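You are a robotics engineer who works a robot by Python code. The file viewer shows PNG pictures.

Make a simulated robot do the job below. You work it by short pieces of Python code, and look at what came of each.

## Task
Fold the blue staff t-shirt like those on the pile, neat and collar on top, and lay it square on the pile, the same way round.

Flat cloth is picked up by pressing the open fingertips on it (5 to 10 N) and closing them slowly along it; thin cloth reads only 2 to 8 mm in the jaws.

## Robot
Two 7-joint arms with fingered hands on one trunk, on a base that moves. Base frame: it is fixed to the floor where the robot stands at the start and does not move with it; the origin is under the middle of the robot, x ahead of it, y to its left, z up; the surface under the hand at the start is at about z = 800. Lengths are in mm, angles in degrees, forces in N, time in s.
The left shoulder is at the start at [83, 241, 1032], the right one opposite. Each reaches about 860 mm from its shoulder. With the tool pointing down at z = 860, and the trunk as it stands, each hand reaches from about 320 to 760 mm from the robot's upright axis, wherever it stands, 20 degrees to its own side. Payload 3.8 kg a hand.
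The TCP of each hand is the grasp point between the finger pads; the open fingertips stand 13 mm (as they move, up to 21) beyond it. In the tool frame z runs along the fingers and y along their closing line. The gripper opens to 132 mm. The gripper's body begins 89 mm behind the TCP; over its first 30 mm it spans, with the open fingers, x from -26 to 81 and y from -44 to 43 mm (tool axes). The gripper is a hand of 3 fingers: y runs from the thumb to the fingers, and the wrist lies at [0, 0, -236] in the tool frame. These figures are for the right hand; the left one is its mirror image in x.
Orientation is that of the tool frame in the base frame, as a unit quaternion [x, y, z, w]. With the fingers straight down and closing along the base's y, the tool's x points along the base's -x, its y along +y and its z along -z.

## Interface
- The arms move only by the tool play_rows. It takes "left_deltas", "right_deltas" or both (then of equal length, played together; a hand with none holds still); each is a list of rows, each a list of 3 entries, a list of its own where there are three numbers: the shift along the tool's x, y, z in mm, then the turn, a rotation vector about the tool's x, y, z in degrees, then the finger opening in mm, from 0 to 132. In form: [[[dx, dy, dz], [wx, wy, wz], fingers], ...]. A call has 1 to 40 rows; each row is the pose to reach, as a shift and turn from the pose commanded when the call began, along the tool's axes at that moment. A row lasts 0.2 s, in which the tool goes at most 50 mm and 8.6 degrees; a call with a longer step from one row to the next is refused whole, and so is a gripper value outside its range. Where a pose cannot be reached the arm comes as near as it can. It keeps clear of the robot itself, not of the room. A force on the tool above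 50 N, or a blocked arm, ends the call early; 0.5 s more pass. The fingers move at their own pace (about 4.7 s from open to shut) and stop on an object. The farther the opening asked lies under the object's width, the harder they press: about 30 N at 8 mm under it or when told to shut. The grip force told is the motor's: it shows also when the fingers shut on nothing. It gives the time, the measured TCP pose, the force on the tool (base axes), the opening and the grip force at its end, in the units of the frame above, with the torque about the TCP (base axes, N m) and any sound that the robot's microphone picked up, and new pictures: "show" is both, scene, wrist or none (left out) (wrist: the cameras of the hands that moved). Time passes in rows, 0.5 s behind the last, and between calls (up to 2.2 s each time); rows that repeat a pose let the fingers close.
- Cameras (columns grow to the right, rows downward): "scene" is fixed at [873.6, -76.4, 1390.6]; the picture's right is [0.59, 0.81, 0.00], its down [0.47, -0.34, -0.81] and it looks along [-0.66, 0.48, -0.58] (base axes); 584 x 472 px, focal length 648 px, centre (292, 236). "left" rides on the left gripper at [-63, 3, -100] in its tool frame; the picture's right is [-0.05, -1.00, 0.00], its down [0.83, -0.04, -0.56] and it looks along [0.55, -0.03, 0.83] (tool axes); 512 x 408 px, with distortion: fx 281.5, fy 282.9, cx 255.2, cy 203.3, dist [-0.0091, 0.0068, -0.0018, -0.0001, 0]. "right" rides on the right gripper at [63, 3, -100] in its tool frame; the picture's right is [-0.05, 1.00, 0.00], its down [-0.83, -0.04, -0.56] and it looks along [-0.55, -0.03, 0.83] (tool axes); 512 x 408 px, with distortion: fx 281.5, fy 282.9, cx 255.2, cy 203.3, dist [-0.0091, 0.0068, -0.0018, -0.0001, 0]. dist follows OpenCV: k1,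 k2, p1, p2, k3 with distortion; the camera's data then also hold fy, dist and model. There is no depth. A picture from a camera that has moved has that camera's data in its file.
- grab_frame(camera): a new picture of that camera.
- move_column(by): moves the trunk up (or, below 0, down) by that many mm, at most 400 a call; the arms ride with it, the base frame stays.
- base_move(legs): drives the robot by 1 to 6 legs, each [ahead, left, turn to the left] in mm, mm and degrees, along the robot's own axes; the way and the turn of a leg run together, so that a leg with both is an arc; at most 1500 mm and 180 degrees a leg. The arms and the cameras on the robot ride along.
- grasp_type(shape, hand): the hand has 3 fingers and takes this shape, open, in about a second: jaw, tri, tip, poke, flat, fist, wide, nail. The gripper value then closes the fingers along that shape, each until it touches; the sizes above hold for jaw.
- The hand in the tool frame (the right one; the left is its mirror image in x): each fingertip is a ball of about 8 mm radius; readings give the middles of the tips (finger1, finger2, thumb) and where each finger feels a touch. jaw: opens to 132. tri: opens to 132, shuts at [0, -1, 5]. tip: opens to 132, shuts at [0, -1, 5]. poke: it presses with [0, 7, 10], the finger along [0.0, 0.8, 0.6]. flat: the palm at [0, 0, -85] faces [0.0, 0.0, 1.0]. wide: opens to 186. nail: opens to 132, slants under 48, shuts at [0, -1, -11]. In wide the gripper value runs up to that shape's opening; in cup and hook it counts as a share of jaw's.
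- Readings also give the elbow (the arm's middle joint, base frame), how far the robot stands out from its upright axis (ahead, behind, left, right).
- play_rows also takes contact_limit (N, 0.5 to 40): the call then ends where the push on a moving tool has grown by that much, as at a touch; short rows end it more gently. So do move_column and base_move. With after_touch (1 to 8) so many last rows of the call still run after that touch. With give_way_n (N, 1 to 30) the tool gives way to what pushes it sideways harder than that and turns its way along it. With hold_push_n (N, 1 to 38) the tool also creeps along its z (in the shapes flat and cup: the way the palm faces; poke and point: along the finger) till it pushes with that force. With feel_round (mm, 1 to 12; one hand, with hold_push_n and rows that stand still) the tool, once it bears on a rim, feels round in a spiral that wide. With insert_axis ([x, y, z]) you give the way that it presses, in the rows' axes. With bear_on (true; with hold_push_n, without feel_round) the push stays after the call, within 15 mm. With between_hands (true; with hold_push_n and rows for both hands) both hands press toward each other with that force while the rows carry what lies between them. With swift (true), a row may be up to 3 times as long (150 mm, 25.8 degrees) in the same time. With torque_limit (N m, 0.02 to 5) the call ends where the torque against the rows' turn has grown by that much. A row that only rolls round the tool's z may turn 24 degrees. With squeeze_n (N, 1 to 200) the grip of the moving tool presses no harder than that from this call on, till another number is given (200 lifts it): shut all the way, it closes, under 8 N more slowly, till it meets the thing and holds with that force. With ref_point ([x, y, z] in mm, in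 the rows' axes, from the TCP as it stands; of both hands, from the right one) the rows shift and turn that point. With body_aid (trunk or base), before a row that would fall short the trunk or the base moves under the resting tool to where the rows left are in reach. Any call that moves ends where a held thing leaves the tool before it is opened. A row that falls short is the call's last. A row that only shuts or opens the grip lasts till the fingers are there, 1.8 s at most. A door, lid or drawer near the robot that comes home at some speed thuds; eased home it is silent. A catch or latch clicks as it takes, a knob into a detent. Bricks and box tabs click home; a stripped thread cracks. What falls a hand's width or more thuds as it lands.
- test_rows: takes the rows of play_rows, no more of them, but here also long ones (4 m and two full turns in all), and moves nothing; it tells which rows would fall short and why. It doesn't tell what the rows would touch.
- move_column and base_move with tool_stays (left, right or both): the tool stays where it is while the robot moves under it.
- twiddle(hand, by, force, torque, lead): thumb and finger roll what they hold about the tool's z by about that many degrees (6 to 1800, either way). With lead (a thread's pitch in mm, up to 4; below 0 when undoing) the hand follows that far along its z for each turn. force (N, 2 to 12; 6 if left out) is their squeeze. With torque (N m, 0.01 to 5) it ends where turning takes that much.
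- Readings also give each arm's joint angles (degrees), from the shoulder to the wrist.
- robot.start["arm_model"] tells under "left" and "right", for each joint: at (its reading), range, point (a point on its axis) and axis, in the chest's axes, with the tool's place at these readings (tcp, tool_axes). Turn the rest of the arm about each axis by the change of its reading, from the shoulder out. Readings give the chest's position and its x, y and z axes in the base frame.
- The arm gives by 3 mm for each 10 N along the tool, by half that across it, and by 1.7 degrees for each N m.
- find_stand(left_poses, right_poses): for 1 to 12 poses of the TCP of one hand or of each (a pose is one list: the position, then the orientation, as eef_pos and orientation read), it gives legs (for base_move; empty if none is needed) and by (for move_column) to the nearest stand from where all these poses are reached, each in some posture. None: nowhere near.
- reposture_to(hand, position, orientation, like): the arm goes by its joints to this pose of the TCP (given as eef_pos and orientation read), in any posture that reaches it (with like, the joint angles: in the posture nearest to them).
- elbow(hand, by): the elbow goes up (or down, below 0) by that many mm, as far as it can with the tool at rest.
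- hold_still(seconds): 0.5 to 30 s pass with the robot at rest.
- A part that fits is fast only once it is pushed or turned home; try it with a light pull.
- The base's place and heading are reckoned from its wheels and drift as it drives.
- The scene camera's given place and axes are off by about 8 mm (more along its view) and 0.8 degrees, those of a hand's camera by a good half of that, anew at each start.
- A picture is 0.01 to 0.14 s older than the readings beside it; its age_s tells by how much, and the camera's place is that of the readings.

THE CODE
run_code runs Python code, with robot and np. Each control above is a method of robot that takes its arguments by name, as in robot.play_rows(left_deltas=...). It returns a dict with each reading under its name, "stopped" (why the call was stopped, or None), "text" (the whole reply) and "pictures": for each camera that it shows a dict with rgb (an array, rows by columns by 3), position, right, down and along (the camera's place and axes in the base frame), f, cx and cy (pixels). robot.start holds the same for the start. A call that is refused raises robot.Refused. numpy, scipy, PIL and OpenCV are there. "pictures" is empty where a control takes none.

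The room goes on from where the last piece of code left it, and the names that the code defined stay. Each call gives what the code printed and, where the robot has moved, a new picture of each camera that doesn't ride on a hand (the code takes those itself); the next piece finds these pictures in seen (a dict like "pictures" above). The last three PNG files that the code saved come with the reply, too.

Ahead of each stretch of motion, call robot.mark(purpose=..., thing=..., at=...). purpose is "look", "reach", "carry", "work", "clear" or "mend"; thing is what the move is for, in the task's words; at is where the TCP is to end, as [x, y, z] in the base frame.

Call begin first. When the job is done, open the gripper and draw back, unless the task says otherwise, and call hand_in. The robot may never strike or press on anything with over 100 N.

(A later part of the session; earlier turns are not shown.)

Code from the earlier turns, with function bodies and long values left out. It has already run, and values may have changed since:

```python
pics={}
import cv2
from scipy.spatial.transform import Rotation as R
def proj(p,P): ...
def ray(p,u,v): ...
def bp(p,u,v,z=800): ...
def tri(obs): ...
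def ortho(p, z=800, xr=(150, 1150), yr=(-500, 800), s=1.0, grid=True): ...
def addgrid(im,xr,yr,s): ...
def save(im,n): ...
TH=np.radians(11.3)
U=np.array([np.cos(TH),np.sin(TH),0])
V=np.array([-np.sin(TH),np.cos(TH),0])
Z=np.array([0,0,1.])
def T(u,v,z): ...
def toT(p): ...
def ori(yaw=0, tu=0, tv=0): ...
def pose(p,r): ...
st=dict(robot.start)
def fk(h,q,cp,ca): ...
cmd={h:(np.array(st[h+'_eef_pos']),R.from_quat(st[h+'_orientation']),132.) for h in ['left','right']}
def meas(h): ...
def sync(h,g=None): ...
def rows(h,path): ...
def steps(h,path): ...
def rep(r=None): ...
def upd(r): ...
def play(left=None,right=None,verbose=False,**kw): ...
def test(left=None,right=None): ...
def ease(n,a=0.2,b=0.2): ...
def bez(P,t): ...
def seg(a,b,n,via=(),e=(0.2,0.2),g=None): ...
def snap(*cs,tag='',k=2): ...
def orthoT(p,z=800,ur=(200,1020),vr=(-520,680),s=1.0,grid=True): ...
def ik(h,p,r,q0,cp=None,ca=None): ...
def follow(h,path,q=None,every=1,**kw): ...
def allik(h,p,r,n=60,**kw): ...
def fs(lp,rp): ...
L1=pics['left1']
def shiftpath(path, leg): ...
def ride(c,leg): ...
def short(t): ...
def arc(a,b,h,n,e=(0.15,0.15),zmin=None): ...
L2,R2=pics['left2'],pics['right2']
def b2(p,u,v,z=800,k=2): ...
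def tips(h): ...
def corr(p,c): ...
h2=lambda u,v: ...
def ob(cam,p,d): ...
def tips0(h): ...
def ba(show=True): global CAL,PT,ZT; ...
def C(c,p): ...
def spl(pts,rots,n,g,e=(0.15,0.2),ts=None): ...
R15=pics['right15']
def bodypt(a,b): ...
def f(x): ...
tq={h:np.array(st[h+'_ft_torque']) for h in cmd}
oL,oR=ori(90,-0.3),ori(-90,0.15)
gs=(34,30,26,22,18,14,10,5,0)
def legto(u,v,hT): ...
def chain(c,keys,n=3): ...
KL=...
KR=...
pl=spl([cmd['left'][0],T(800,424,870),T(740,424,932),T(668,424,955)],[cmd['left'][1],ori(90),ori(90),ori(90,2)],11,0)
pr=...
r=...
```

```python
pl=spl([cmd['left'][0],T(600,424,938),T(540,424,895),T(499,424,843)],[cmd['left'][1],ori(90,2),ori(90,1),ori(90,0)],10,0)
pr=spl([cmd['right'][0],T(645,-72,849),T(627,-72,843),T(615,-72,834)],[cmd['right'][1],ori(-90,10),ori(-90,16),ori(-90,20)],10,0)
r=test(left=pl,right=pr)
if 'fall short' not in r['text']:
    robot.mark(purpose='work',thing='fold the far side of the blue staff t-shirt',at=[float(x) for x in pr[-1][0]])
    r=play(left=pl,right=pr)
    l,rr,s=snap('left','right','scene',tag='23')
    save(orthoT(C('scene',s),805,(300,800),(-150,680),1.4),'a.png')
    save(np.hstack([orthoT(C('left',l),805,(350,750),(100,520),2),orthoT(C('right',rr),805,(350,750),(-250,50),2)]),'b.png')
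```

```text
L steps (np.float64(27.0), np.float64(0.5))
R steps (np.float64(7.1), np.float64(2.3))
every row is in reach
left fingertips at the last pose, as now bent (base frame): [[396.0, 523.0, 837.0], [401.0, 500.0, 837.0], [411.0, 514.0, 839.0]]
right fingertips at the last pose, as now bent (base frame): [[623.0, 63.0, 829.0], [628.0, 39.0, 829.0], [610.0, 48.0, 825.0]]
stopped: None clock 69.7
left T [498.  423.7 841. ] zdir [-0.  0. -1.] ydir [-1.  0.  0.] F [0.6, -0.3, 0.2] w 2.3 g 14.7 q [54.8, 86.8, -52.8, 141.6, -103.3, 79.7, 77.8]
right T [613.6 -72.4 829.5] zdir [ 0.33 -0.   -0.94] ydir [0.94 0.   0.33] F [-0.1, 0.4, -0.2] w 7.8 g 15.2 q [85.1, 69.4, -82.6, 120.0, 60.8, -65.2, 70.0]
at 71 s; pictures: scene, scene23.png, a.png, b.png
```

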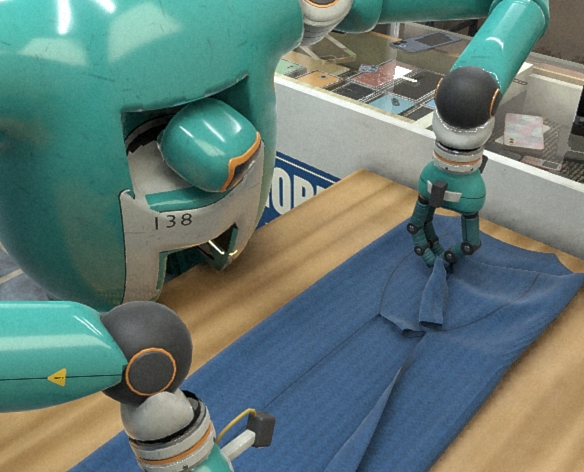

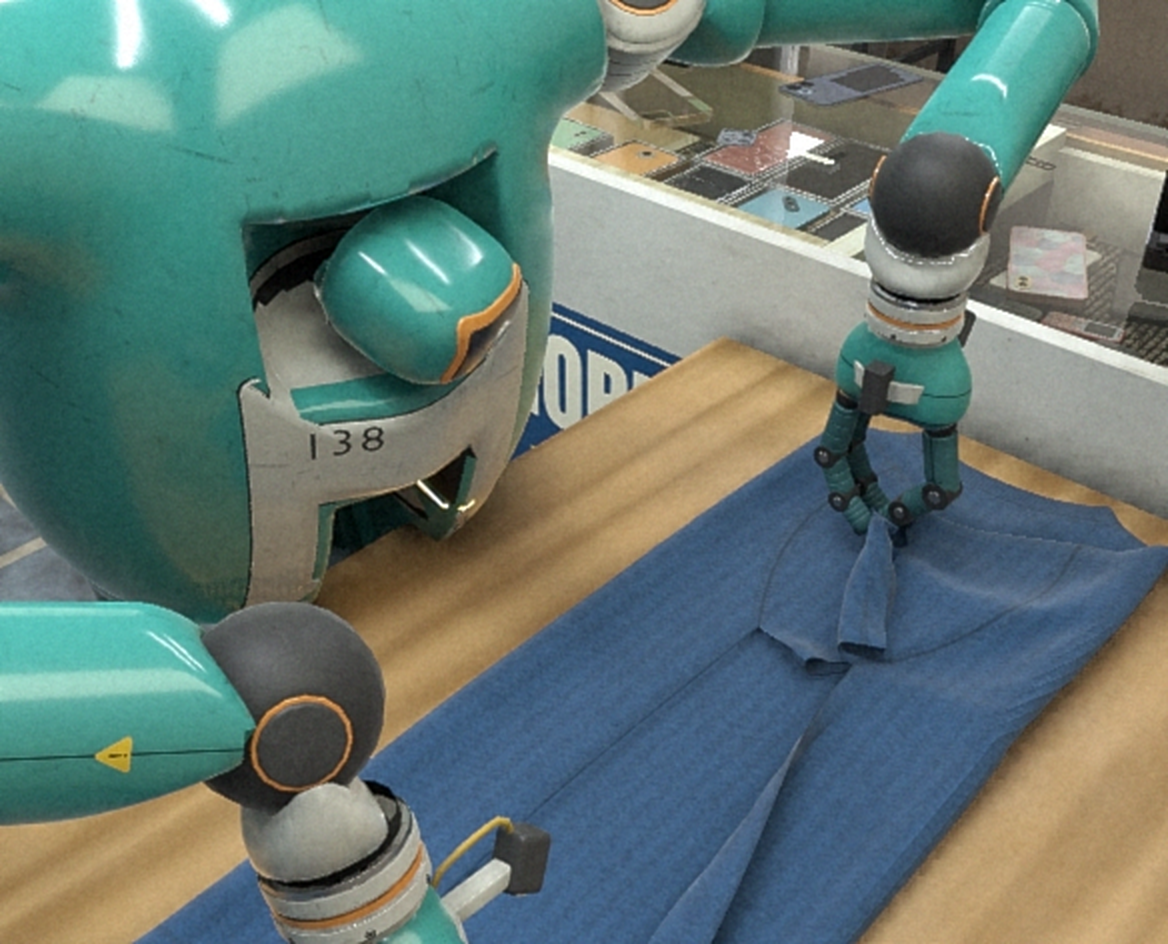

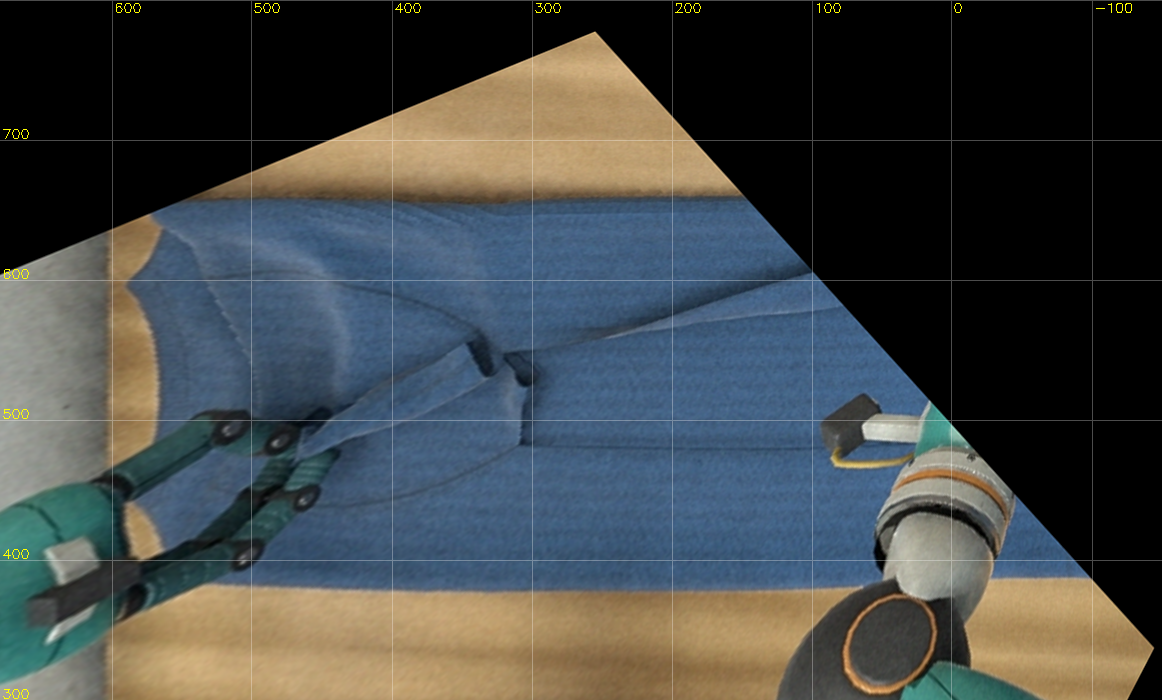

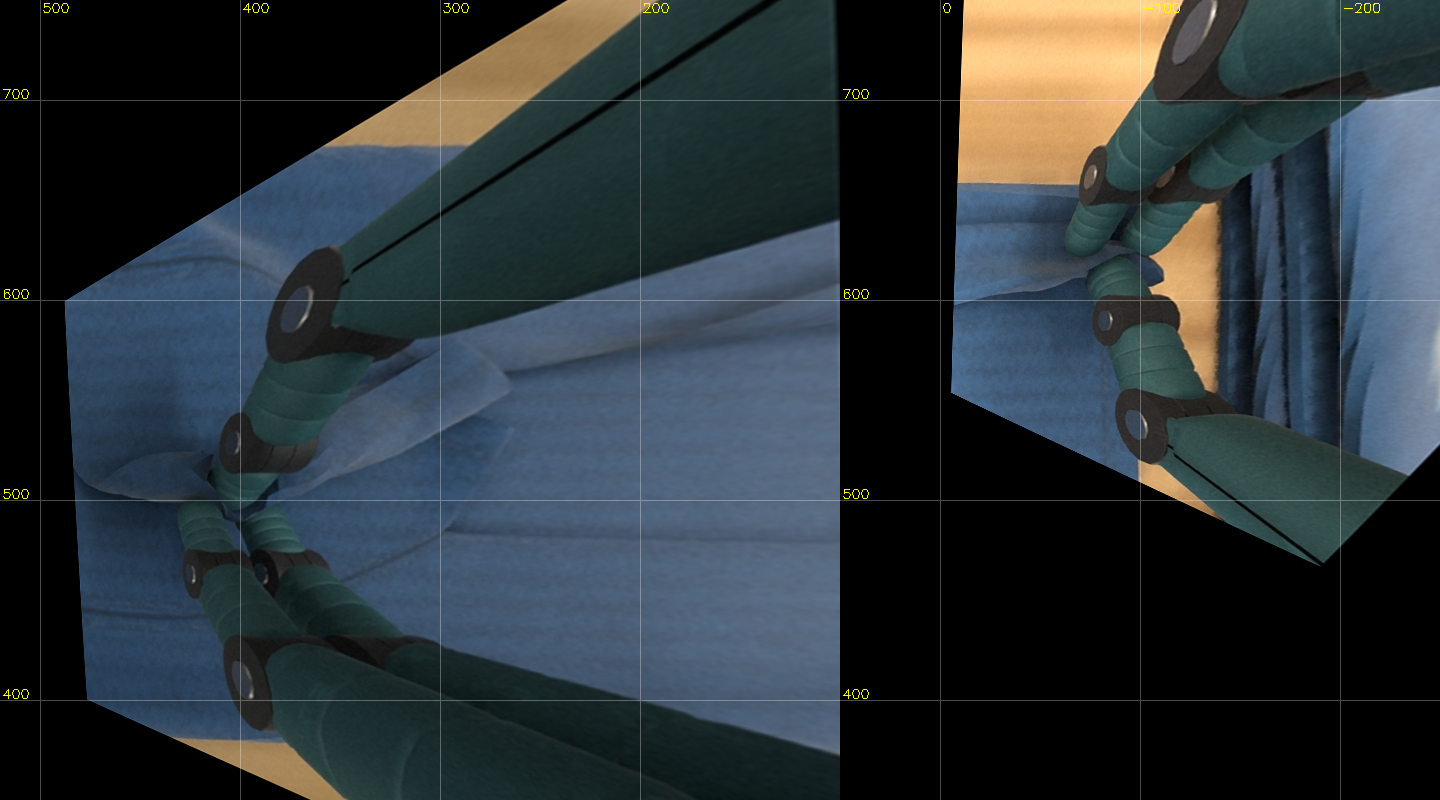

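```python
leg=legto(90,245,6); print(leg)
robot.mark(purpose='work',thing='fold the far side of the blue staff t-shirt',at=[float(v) for v in cmd['right'][0]])
r=robot.base_move(legs=[leg],tool_stays='both'); upd(r); sync('left'); sync('right'); rep(); print(st['robot x, y, heading'],st['stands out'],st['chest position'])
l,rr,s=snap('left','right','scene',tag='24')
```

```text
[-84.79959013863864, 44.89895247293997, 13.700000000000005]
stopped: None clock 73.2
left T [496.9 424.8 841.2] zdir [-0.01  0.   -1.  ] ydir [-1.   -0.    0.01] F [0.0, -0.5, -0.3] w 2.3 g 14.6 q [75.5, 52.7, -60.1, 111.0, -104.0, 93.0, 65.7]
right T [613.2 -71.8 830.1] zdir [ 0.33 -0.   -0.94] ydir [0.94 0.01 0.33] F [-0.1, 0.3, -0.3] w 7.8 g 14.7 q [78.8, 86.8, -81.8, 112.1, 68.5, -54.7, 59.3]
[32.6, 248.8, 17.3] [540.0, 280.0, 480.0, 600.0] [43.4, 252.1, 1149.1]
at 75 s; pictures: scene, left24.png, right24.png, scene24.png
```

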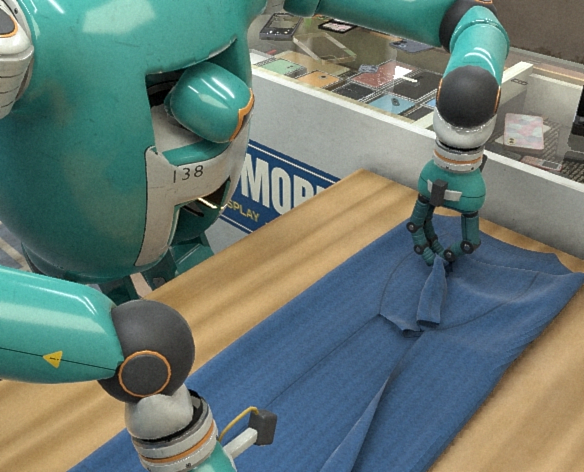

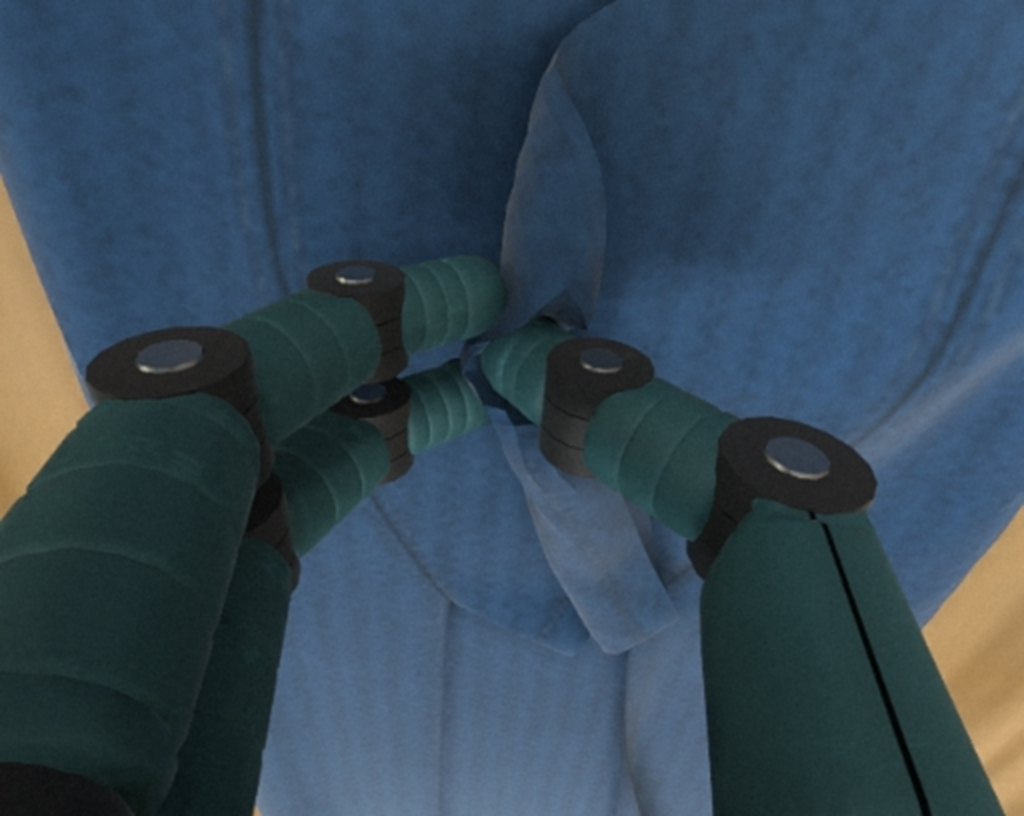

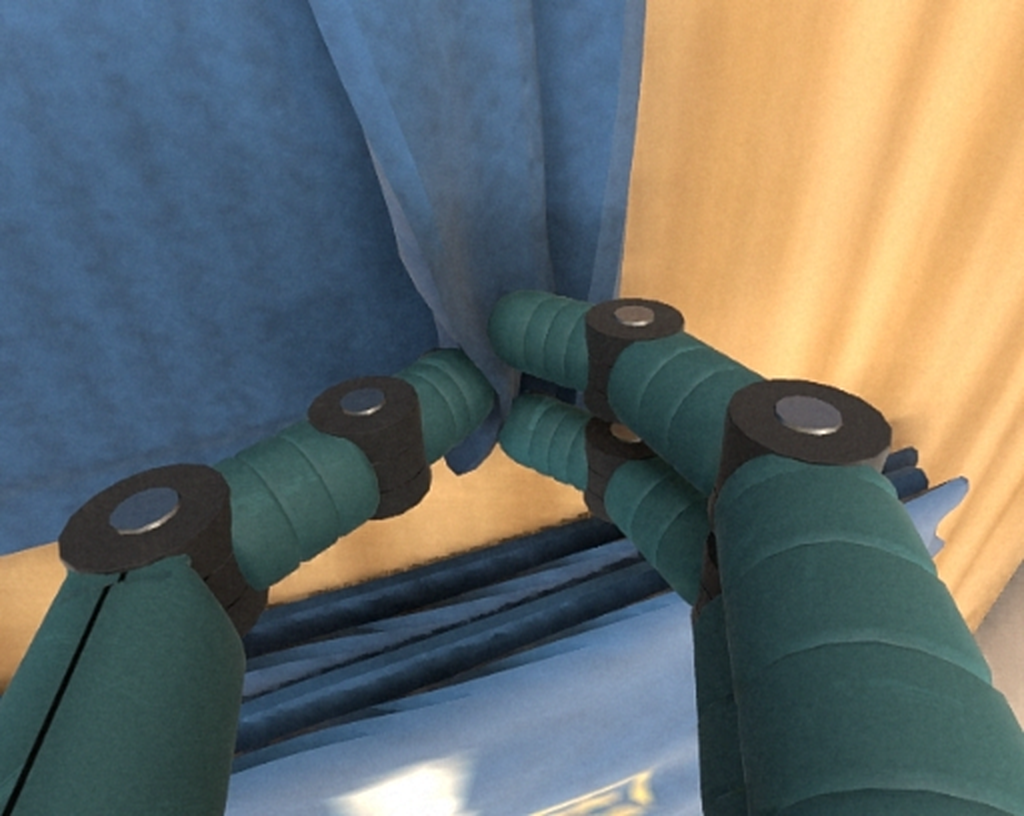

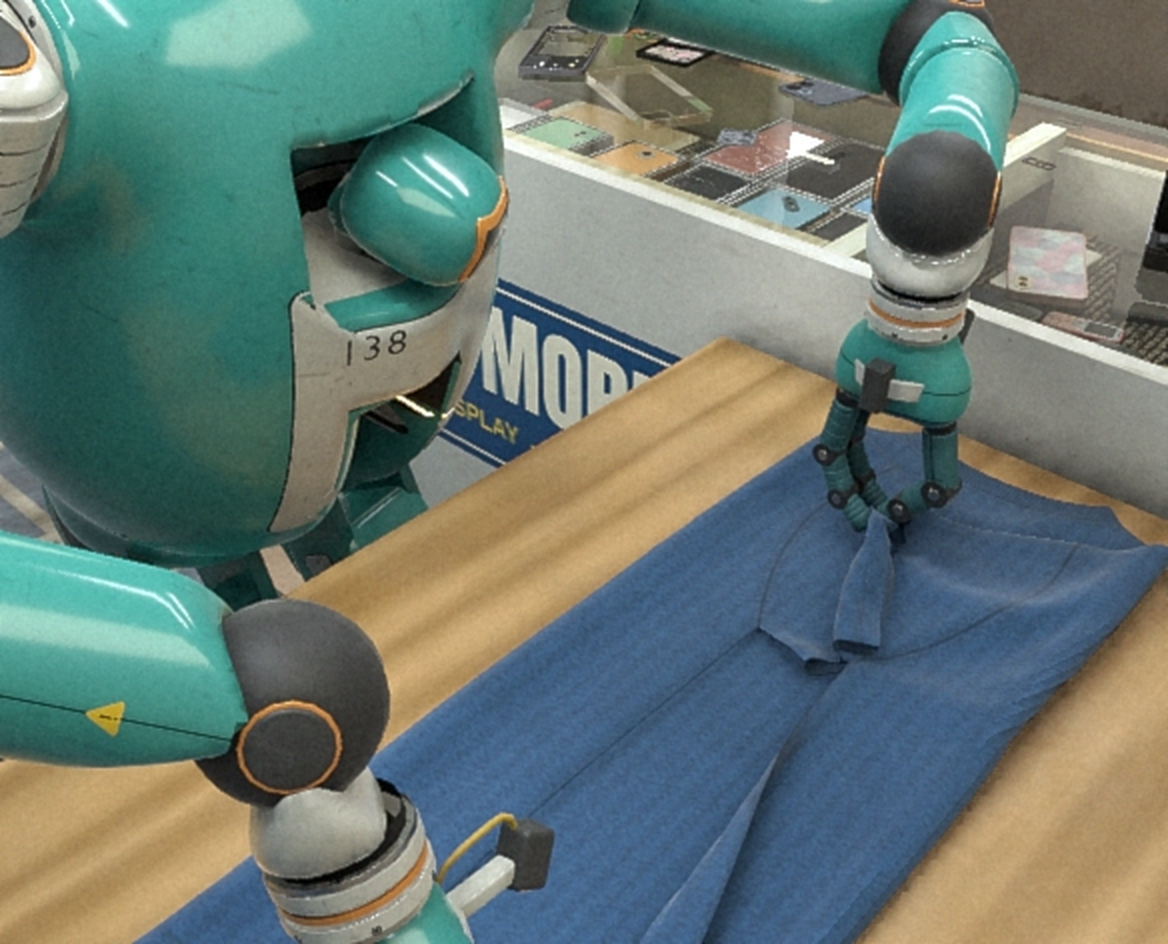

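```python
pl=seg(cmd['left'],(T(487,423,831),ori(90,8),36),6,g=36)
pr=seg(cmd['right'],(T(606,-72,829),ori(-90,14),36),6,g=36)
robot.mark(purpose='work',thing='lay down the far flap of the blue staff t-shirt',at=[float(x) for x in pr[-1][0]])
r=play(left=pl,right=pr)
snap('left','right','scene',tag='25')
```

```text
stopped: None clock 76.2
left T [487.3 422.1 830.4] zdir [ 0.14  0.   -0.99] ydir [-0.99 -0.   -0.14] F [-0.1, -0.4, 0.2] w 36.1 g 0.1 q [71.9, 55.3, -61.2, 120.5, -114.2, 89.3, 72.0]
right T [606.9 -72.3 828.6] zdir [ 0.25  0.   -0.97] ydir [ 0.97 -0.    0.25] F [0.2, 0.2, -0.1] w 35.9 g 0.0 q [80.0, 85.6, -81.6, 109.3, 75.8, -58.0, 54.5]
at 76 s; pictures: scene, left25.png, right25.png, scene25.png
```

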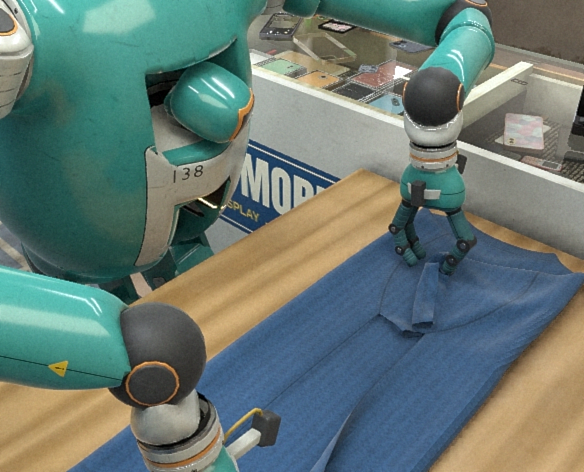

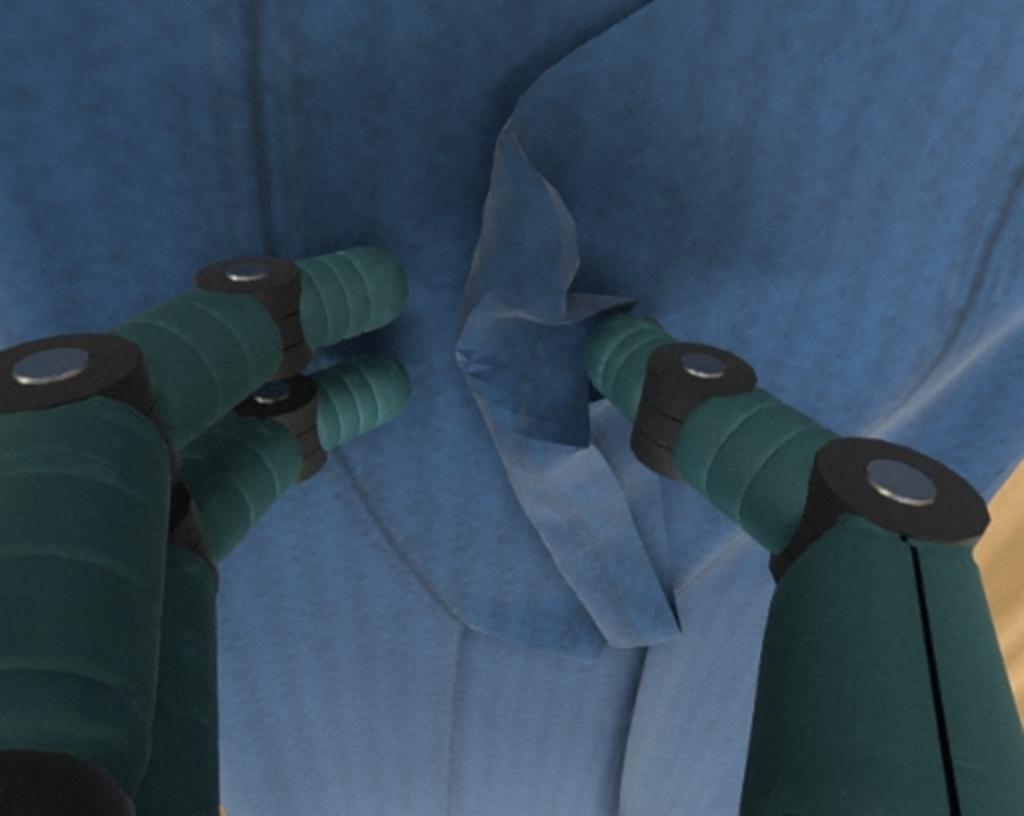

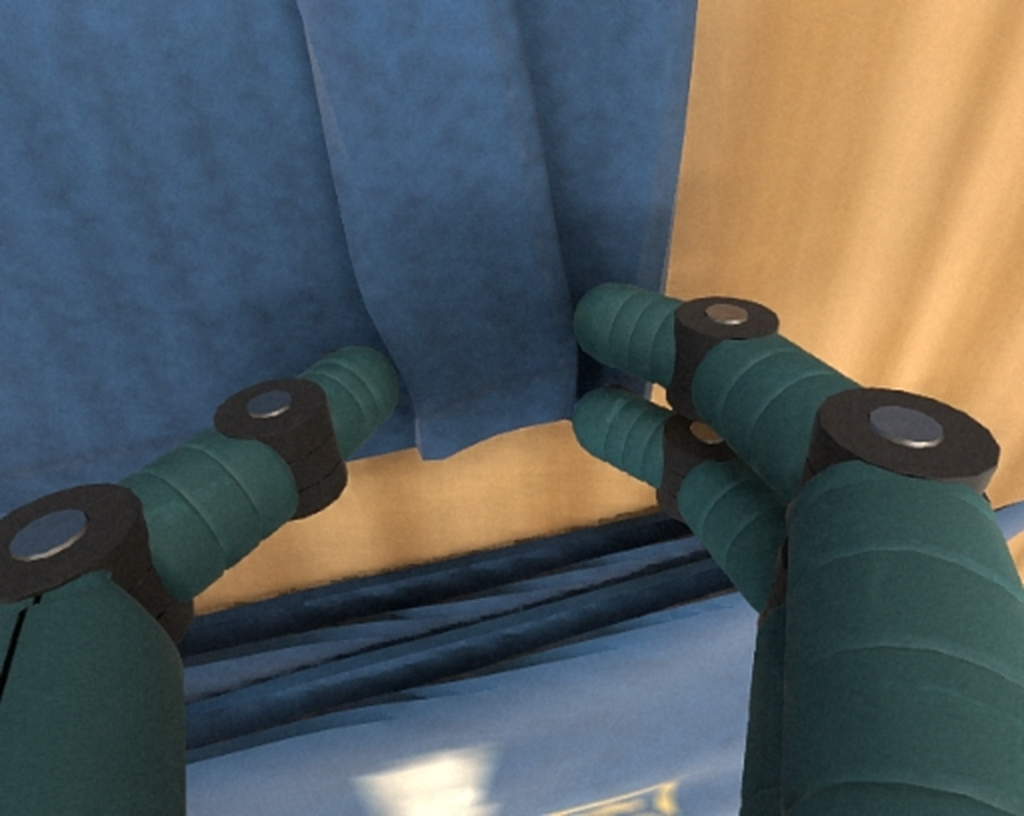

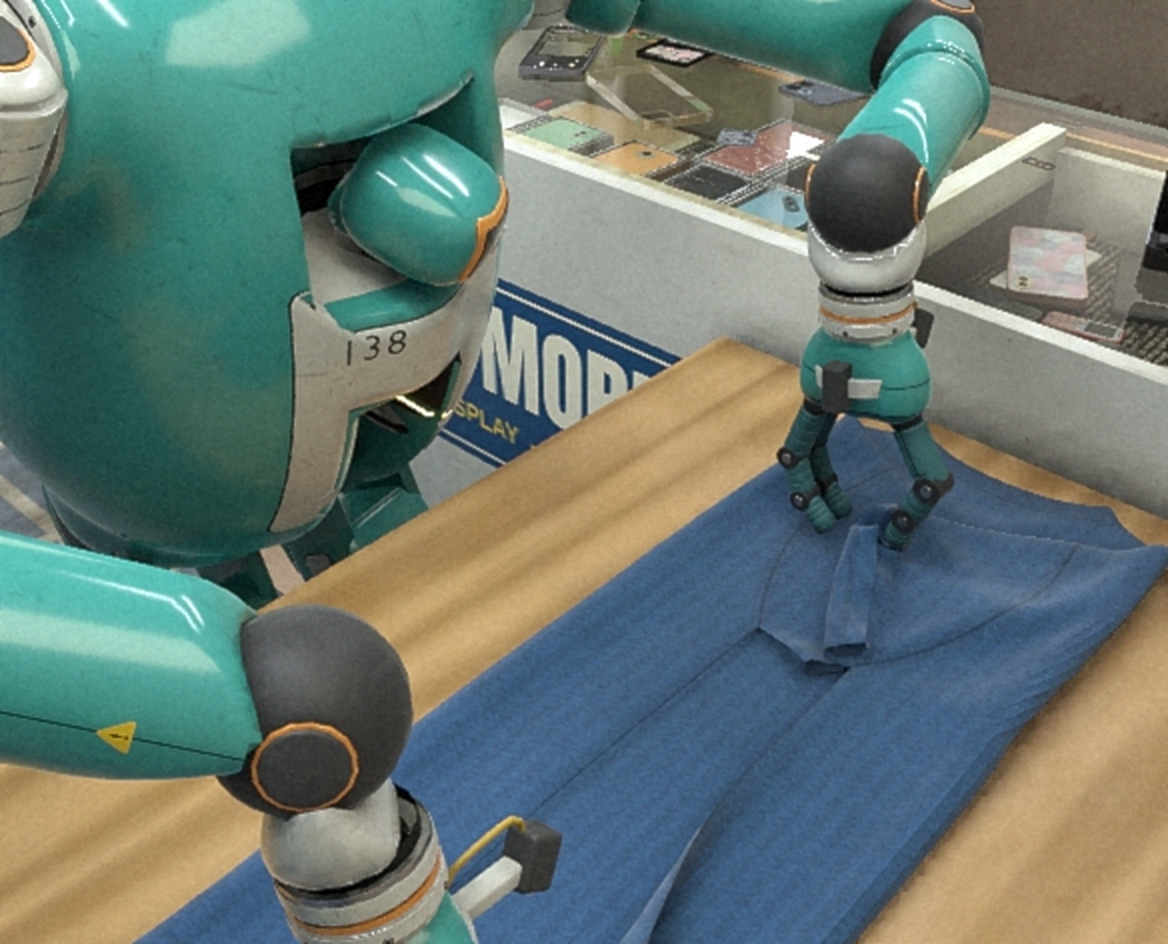

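```python
pl=spl([cmd['left'][0],T(488,423,825),T(460,424,826),T(428,424,826),T(397,424,826)],[cmd['left'][1],ori(90,-2),ori(90,-7),ori(90,-8),ori(90,-8)],13,36)
pr=spl([cmd['right'][0],T(611,-72,822),T(590,-72,821.5),T(558,-72,822),T(528,-72,823)],[cmd['right'][1],ori(-90,-3),ori(-90,-7),ori(-90,-7),ori(-90,-7)],13,36)
r=test(left=pl,right=pr)
for p,q,g in pr: print(toT(p+q.apply([0,26,5])).round(),end='')
if 'fall short' not in r['text']:
    robot.mark(purpose='work',thing='smooth the far flap of the blue staff t-shirt',at=[float(x) for x in pr[-1][0]])
    r=play(left=pl,right=pr)
    snap('left','right','scene',tag='26')
```

```text
L steps (np.float64(12.4), np.float64(3.6))
R steps (np.float64(12.0), np.float64(6.2))
every row is in reach
left fingertips at the last pose, as now bent (base frame): [[279.0, 500.0, 825.0], [283.0, 476.0, 825.0], [333.0, 498.0, 818.0]]
right fingertips at the last pose, as now bent (base frame): [[555.0, 49.0, 814.0], [560.0, 26.0, 814.0], [506.0, 27.0, 822.0]]
[634. -72. 829.][636. -72. 823.][638. -72. 818.][635. -72. 815.][629. -72. 814.][619. -72. 813.][608. -72. 814.][596. -72. 814.][584. -72. 814.][572. -72. 814.][562. -72. 815.][555. -72. 815.][553. -72. 815.]stopped: None clock 79.2
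left T [397.4 423.1 825.9] zdir [-0.14 -0.   -0.99] ydir [-0.99 -0.    0.14] F [0.4, 0.2, 0.1] w 36.3 g 0.0 q [69.1, 56.1, -60.8, 124.9, -100.4, 94.5, 74.9]
right T [528.7 -72.8 822.7] zdir [-0.12 -0.   -0.99] ydir [ 0.99 -0.   -0.12] F [0.5, -0.3, -0.7] w 36.1 g 0.0 q [80.7, 84.3, -82.4, 107.0, 94.3, -71.8, 45.6]
at 79 s; pictures: scene, left26.png, right26.png, scene26.png
```

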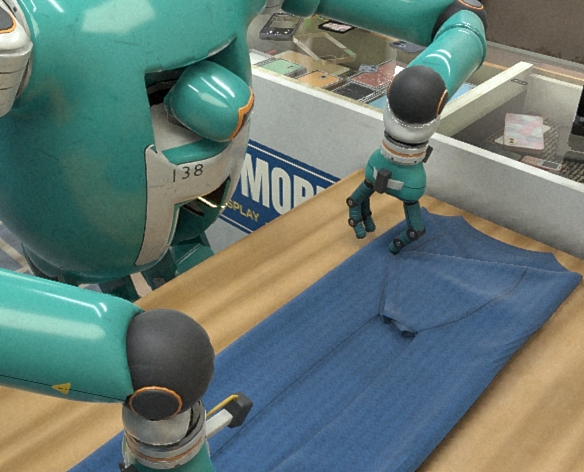

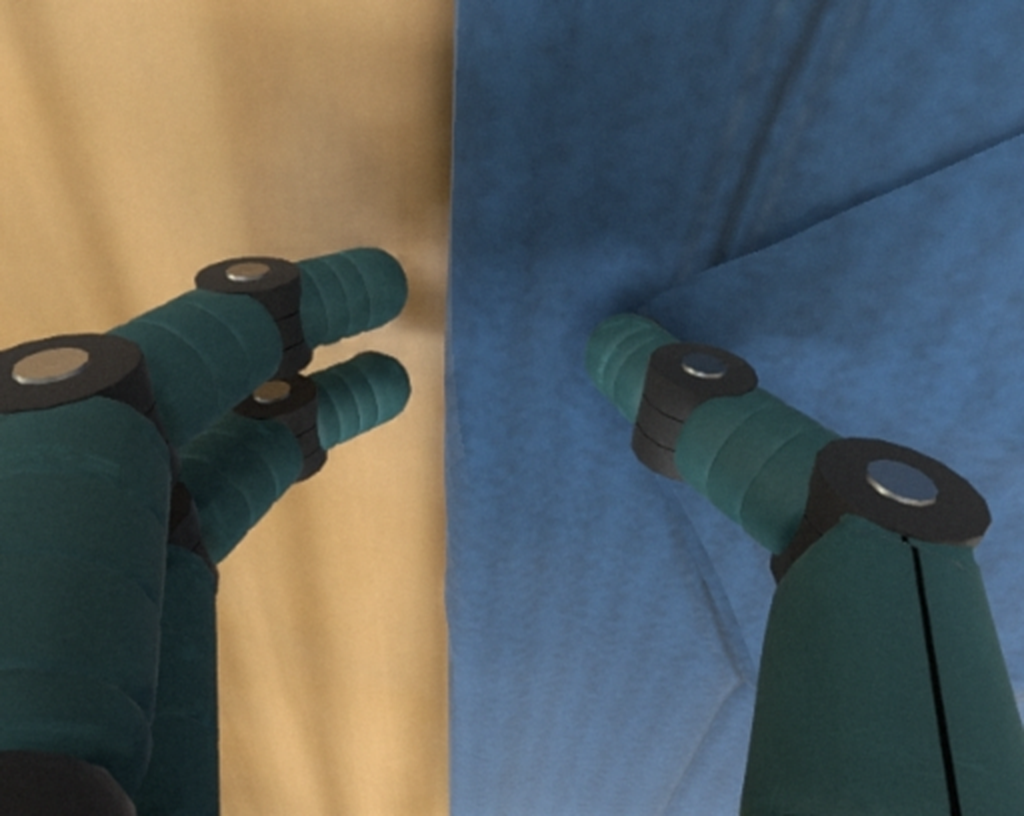

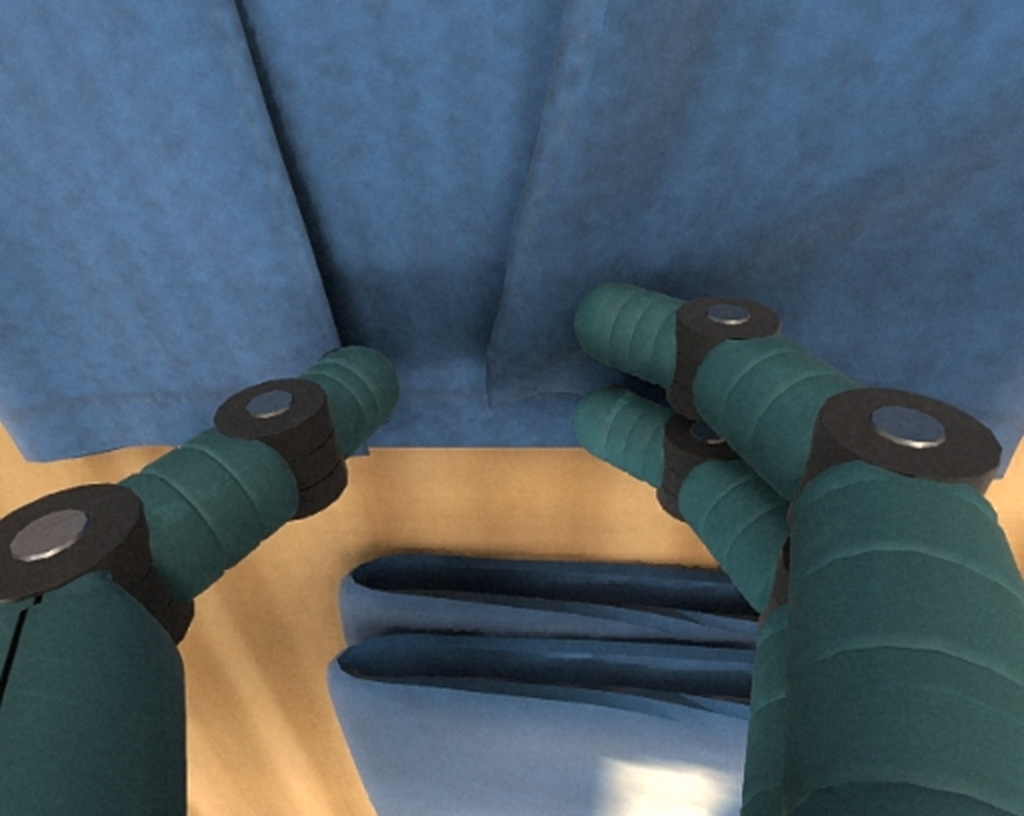

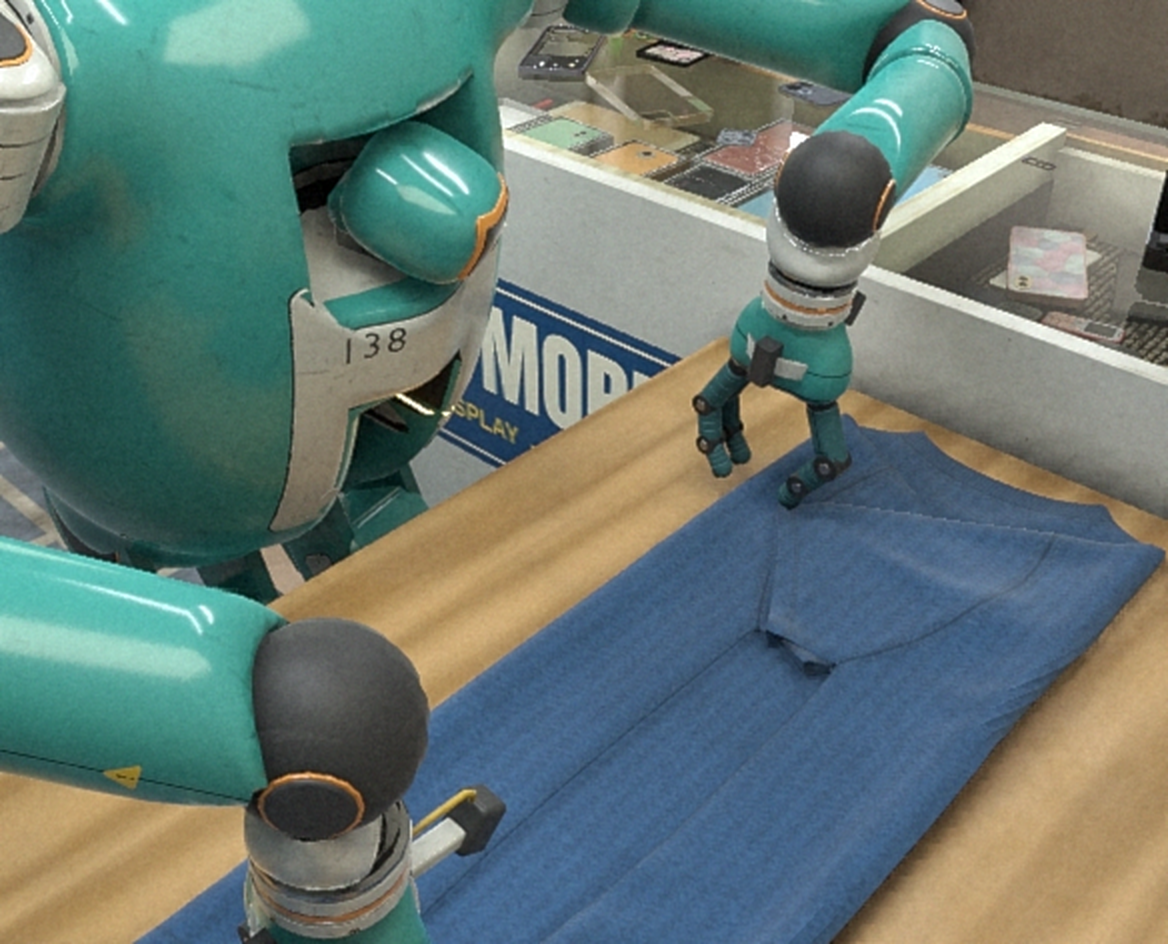

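```python
pl=seg(cmd['left'],(T(520,300,960),ori(40),44),10,via=[T(400,420,920)])
pr=seg(cmd['right'],(T(470,-70,985),ori(-105,0,-22),44),10,via=[T(525,-72,900)])
r=test(left=pl,right=pr)
if 'fall short' not in r['text']:
    robot.mark(purpose='clear',thing='blue staff t-shirt',at=[float(x) for x in pr[-1][0]])
    r=play(left=pl,right=pr)
    l,rr,s=snap('left','right','scene',tag='27')
    save(orthoT(C('scene',s),805,(300,800),(-150,680),1.4),'a.png'); save(cv2.resize(rr['rgb'],None,fx=2,fy=2,interpolation=cv2.INTER_CUBIC),'b.png'); save(cv2.resize(l['rgb'],None,fx=2,fy=2,interpolation=cv2.INTER_CUBIC),'c.png')
    print(toT(st['right_elbow']),toT(st['left_elbow']))
```

```text
L steps (np.float64(36.9), np.float64(6.3))
R steps (np.float64(23.7), np.float64(3.5))
every row is in reach
left fingertips at the last pose, as now bent (base frame): [[439.0, 421.0, 955.0], [424.0, 402.0, 955.0], [473.0, 379.0, 956.0]]
right fingertips at the last pose, as now bent (base frame): [[503.0, 31.0, 978.0], [501.0, 9.0, 987.0], [449.0, 23.0, 978.0]]
stopped: None clock 81.8
left T [520.7 298.6 959.5] zdir [-0.01  0.   -1.  ] ydir [-0.64  0.77  0.01] F [-0.5, -0.2, 0.1] w 42.8 g 0.2 q [98.6, 37.4, -63.2, 98.9, -90.5, 98.9, 25.8]
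right T [470.3 -70.7 984.4] zdir [ 0.   -0.38 -0.93] ydir [ 0.96 -0.24  0.1 ] F [0.1, -0.3, -0.7] w 42.6 g 0.1 q [101.6, 89.4, -78.0, 131.2, 94.1, -102.7, 84.8]
[ 341.65802059 -249.89079008 1238.9       ] [ 420.96155289  575.67384081 1152.1       ]
at 82 s; pictures: scene, a.png, b.png, c.png
```

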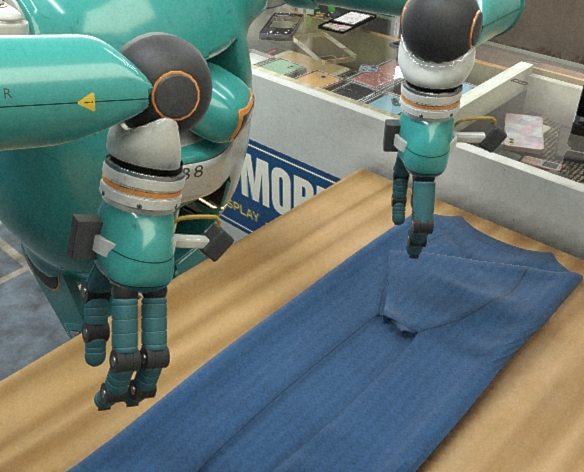

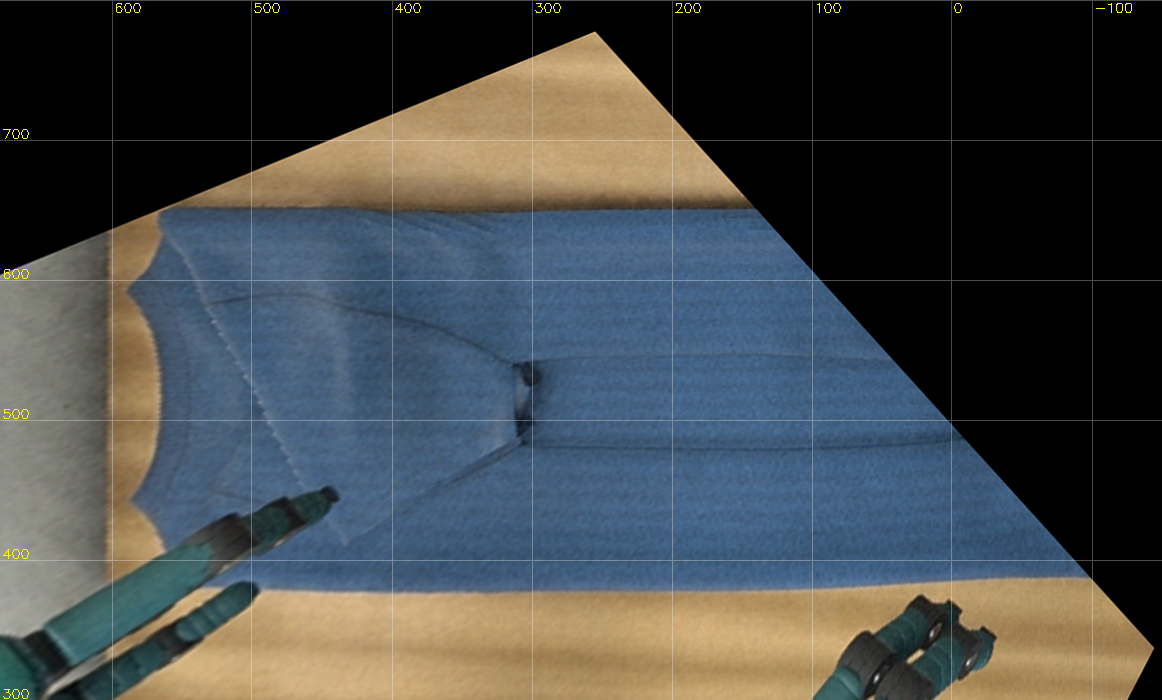

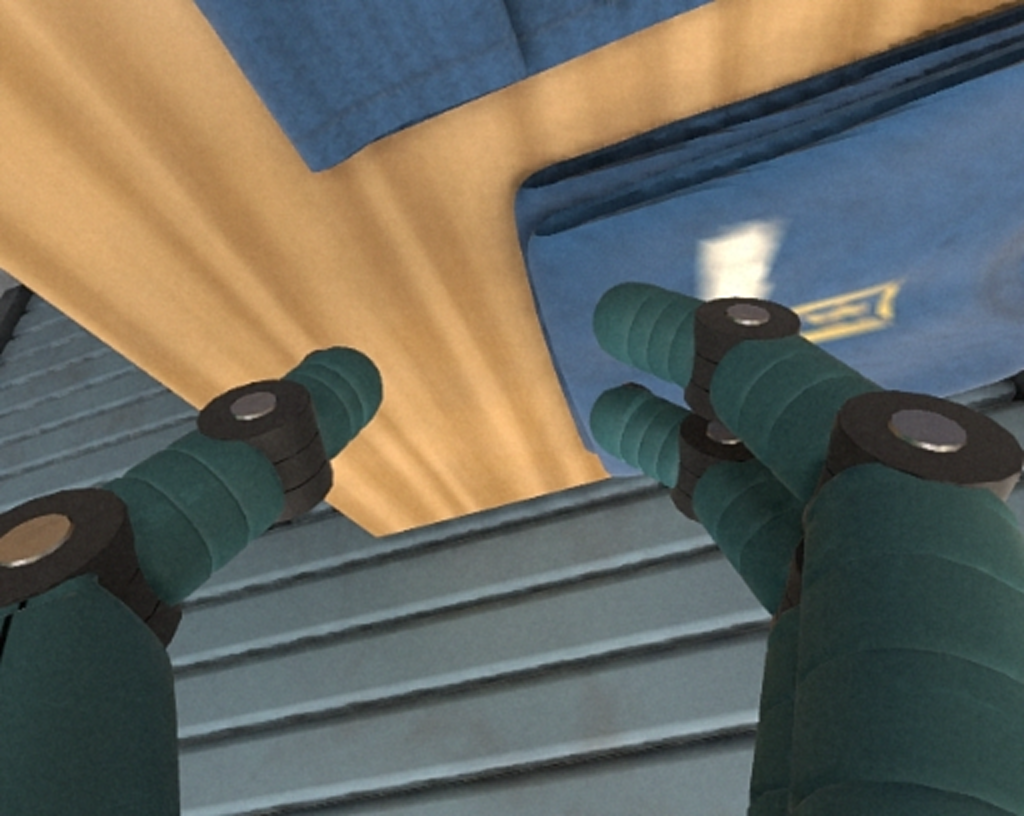

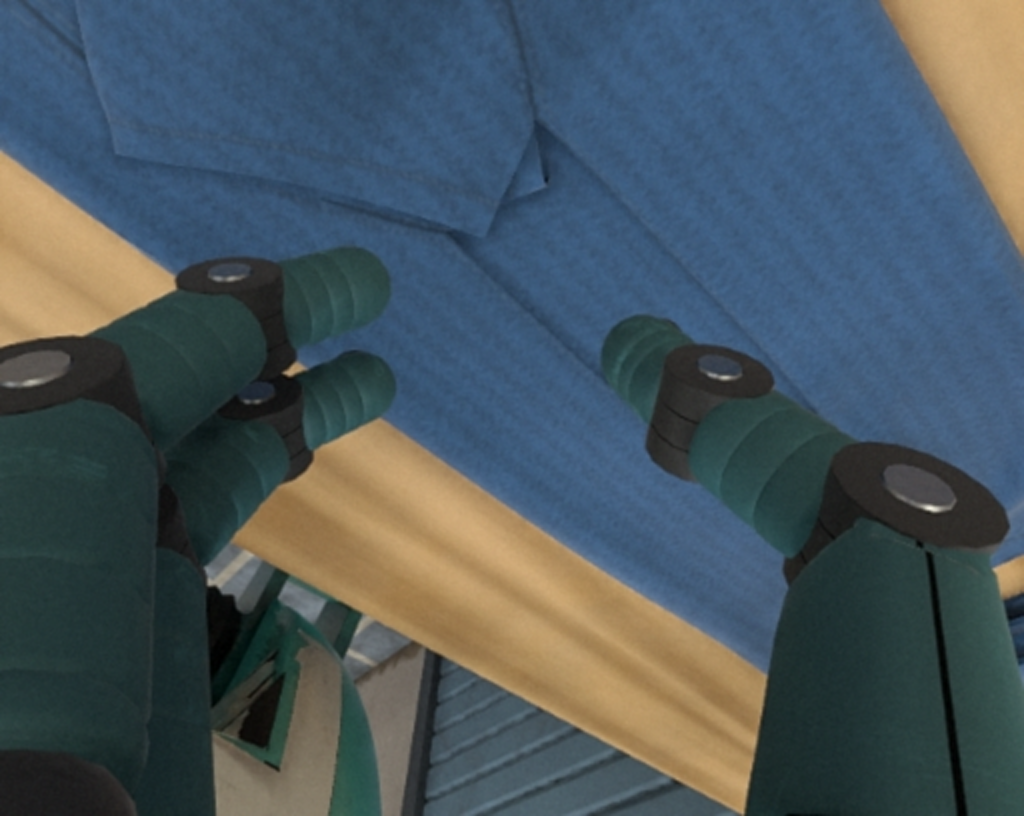

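```python
R27=C('right',pics['right27'])
def wallim(p,v,ur=(-300,1000),zr=(0,1300),s=0.6):
    us=np.arange(ur[1],ur[0],-1/s); zs=np.arange(zr[1],zr[0],-1/s)
    B,A=np.meshgrid(zs,us,indexing='ij')
    uv=np.clip(np.nan_to_num(proj(p,A[...,None]*U+v*V+B[...,None]*Z),nan=-10),-10,2000).astype(np.float32)
    return cv2.remap(p['rgb'],uv[...,0],uv[...,1],cv2.INTER_LINEAR)
def prof(p,v,u,z0,z1):
    zs=np.arange(z0,z1,1.); uv=proj(p,u*U+v*V+zs[:,None]*Z).astype(np.float32)
    g=cv2.remap(p['rgb'],uv[None,:,0].copy(),uv[None,:,1].copy(),cv2.INTER_LINEAR)[0].mean(1)
    from scipy.signal import find_peaks
    return zs[find_peaks(-g,prominence=10,distance=30)[0]]
for v in (-480,-520,-560,-600):
    print(v,prof(R27,v,370,780,1080),prof(C('left',L2),v,90,50,620),prof(C('right',R15),v,600,700,860))
print(b2(R27,378,537,800),b2(R27,608,477,800))
save(np.hstack([wallim(R27,-520),wallim(C('left',L2),-520)]),'a.png')
print([b2(R27,*x,0) for x in [(0,270),(15,280)]])
```

```text
-480 [ 832.  898.  964. 1032.] [513. 549.] [709. 749. 790. 829.]
-520 [ 814.  886.  960. 1031.] [531. 603.] [722. 767. 810.]
-560 [ 796.  873.  949. 1030.] [514. 589.] [745. 790.]
-600 [ 860.  942. 1028.] [510. 574.] [722. 771.]
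[ 221.1 -499.2  800. ] [ 474.4 -493.8  800. ]
[array([-653.4, -479.2,    0. ]), array([-651.7, -509.6,    0. ])]
at 82 s; pictures: a.png
```

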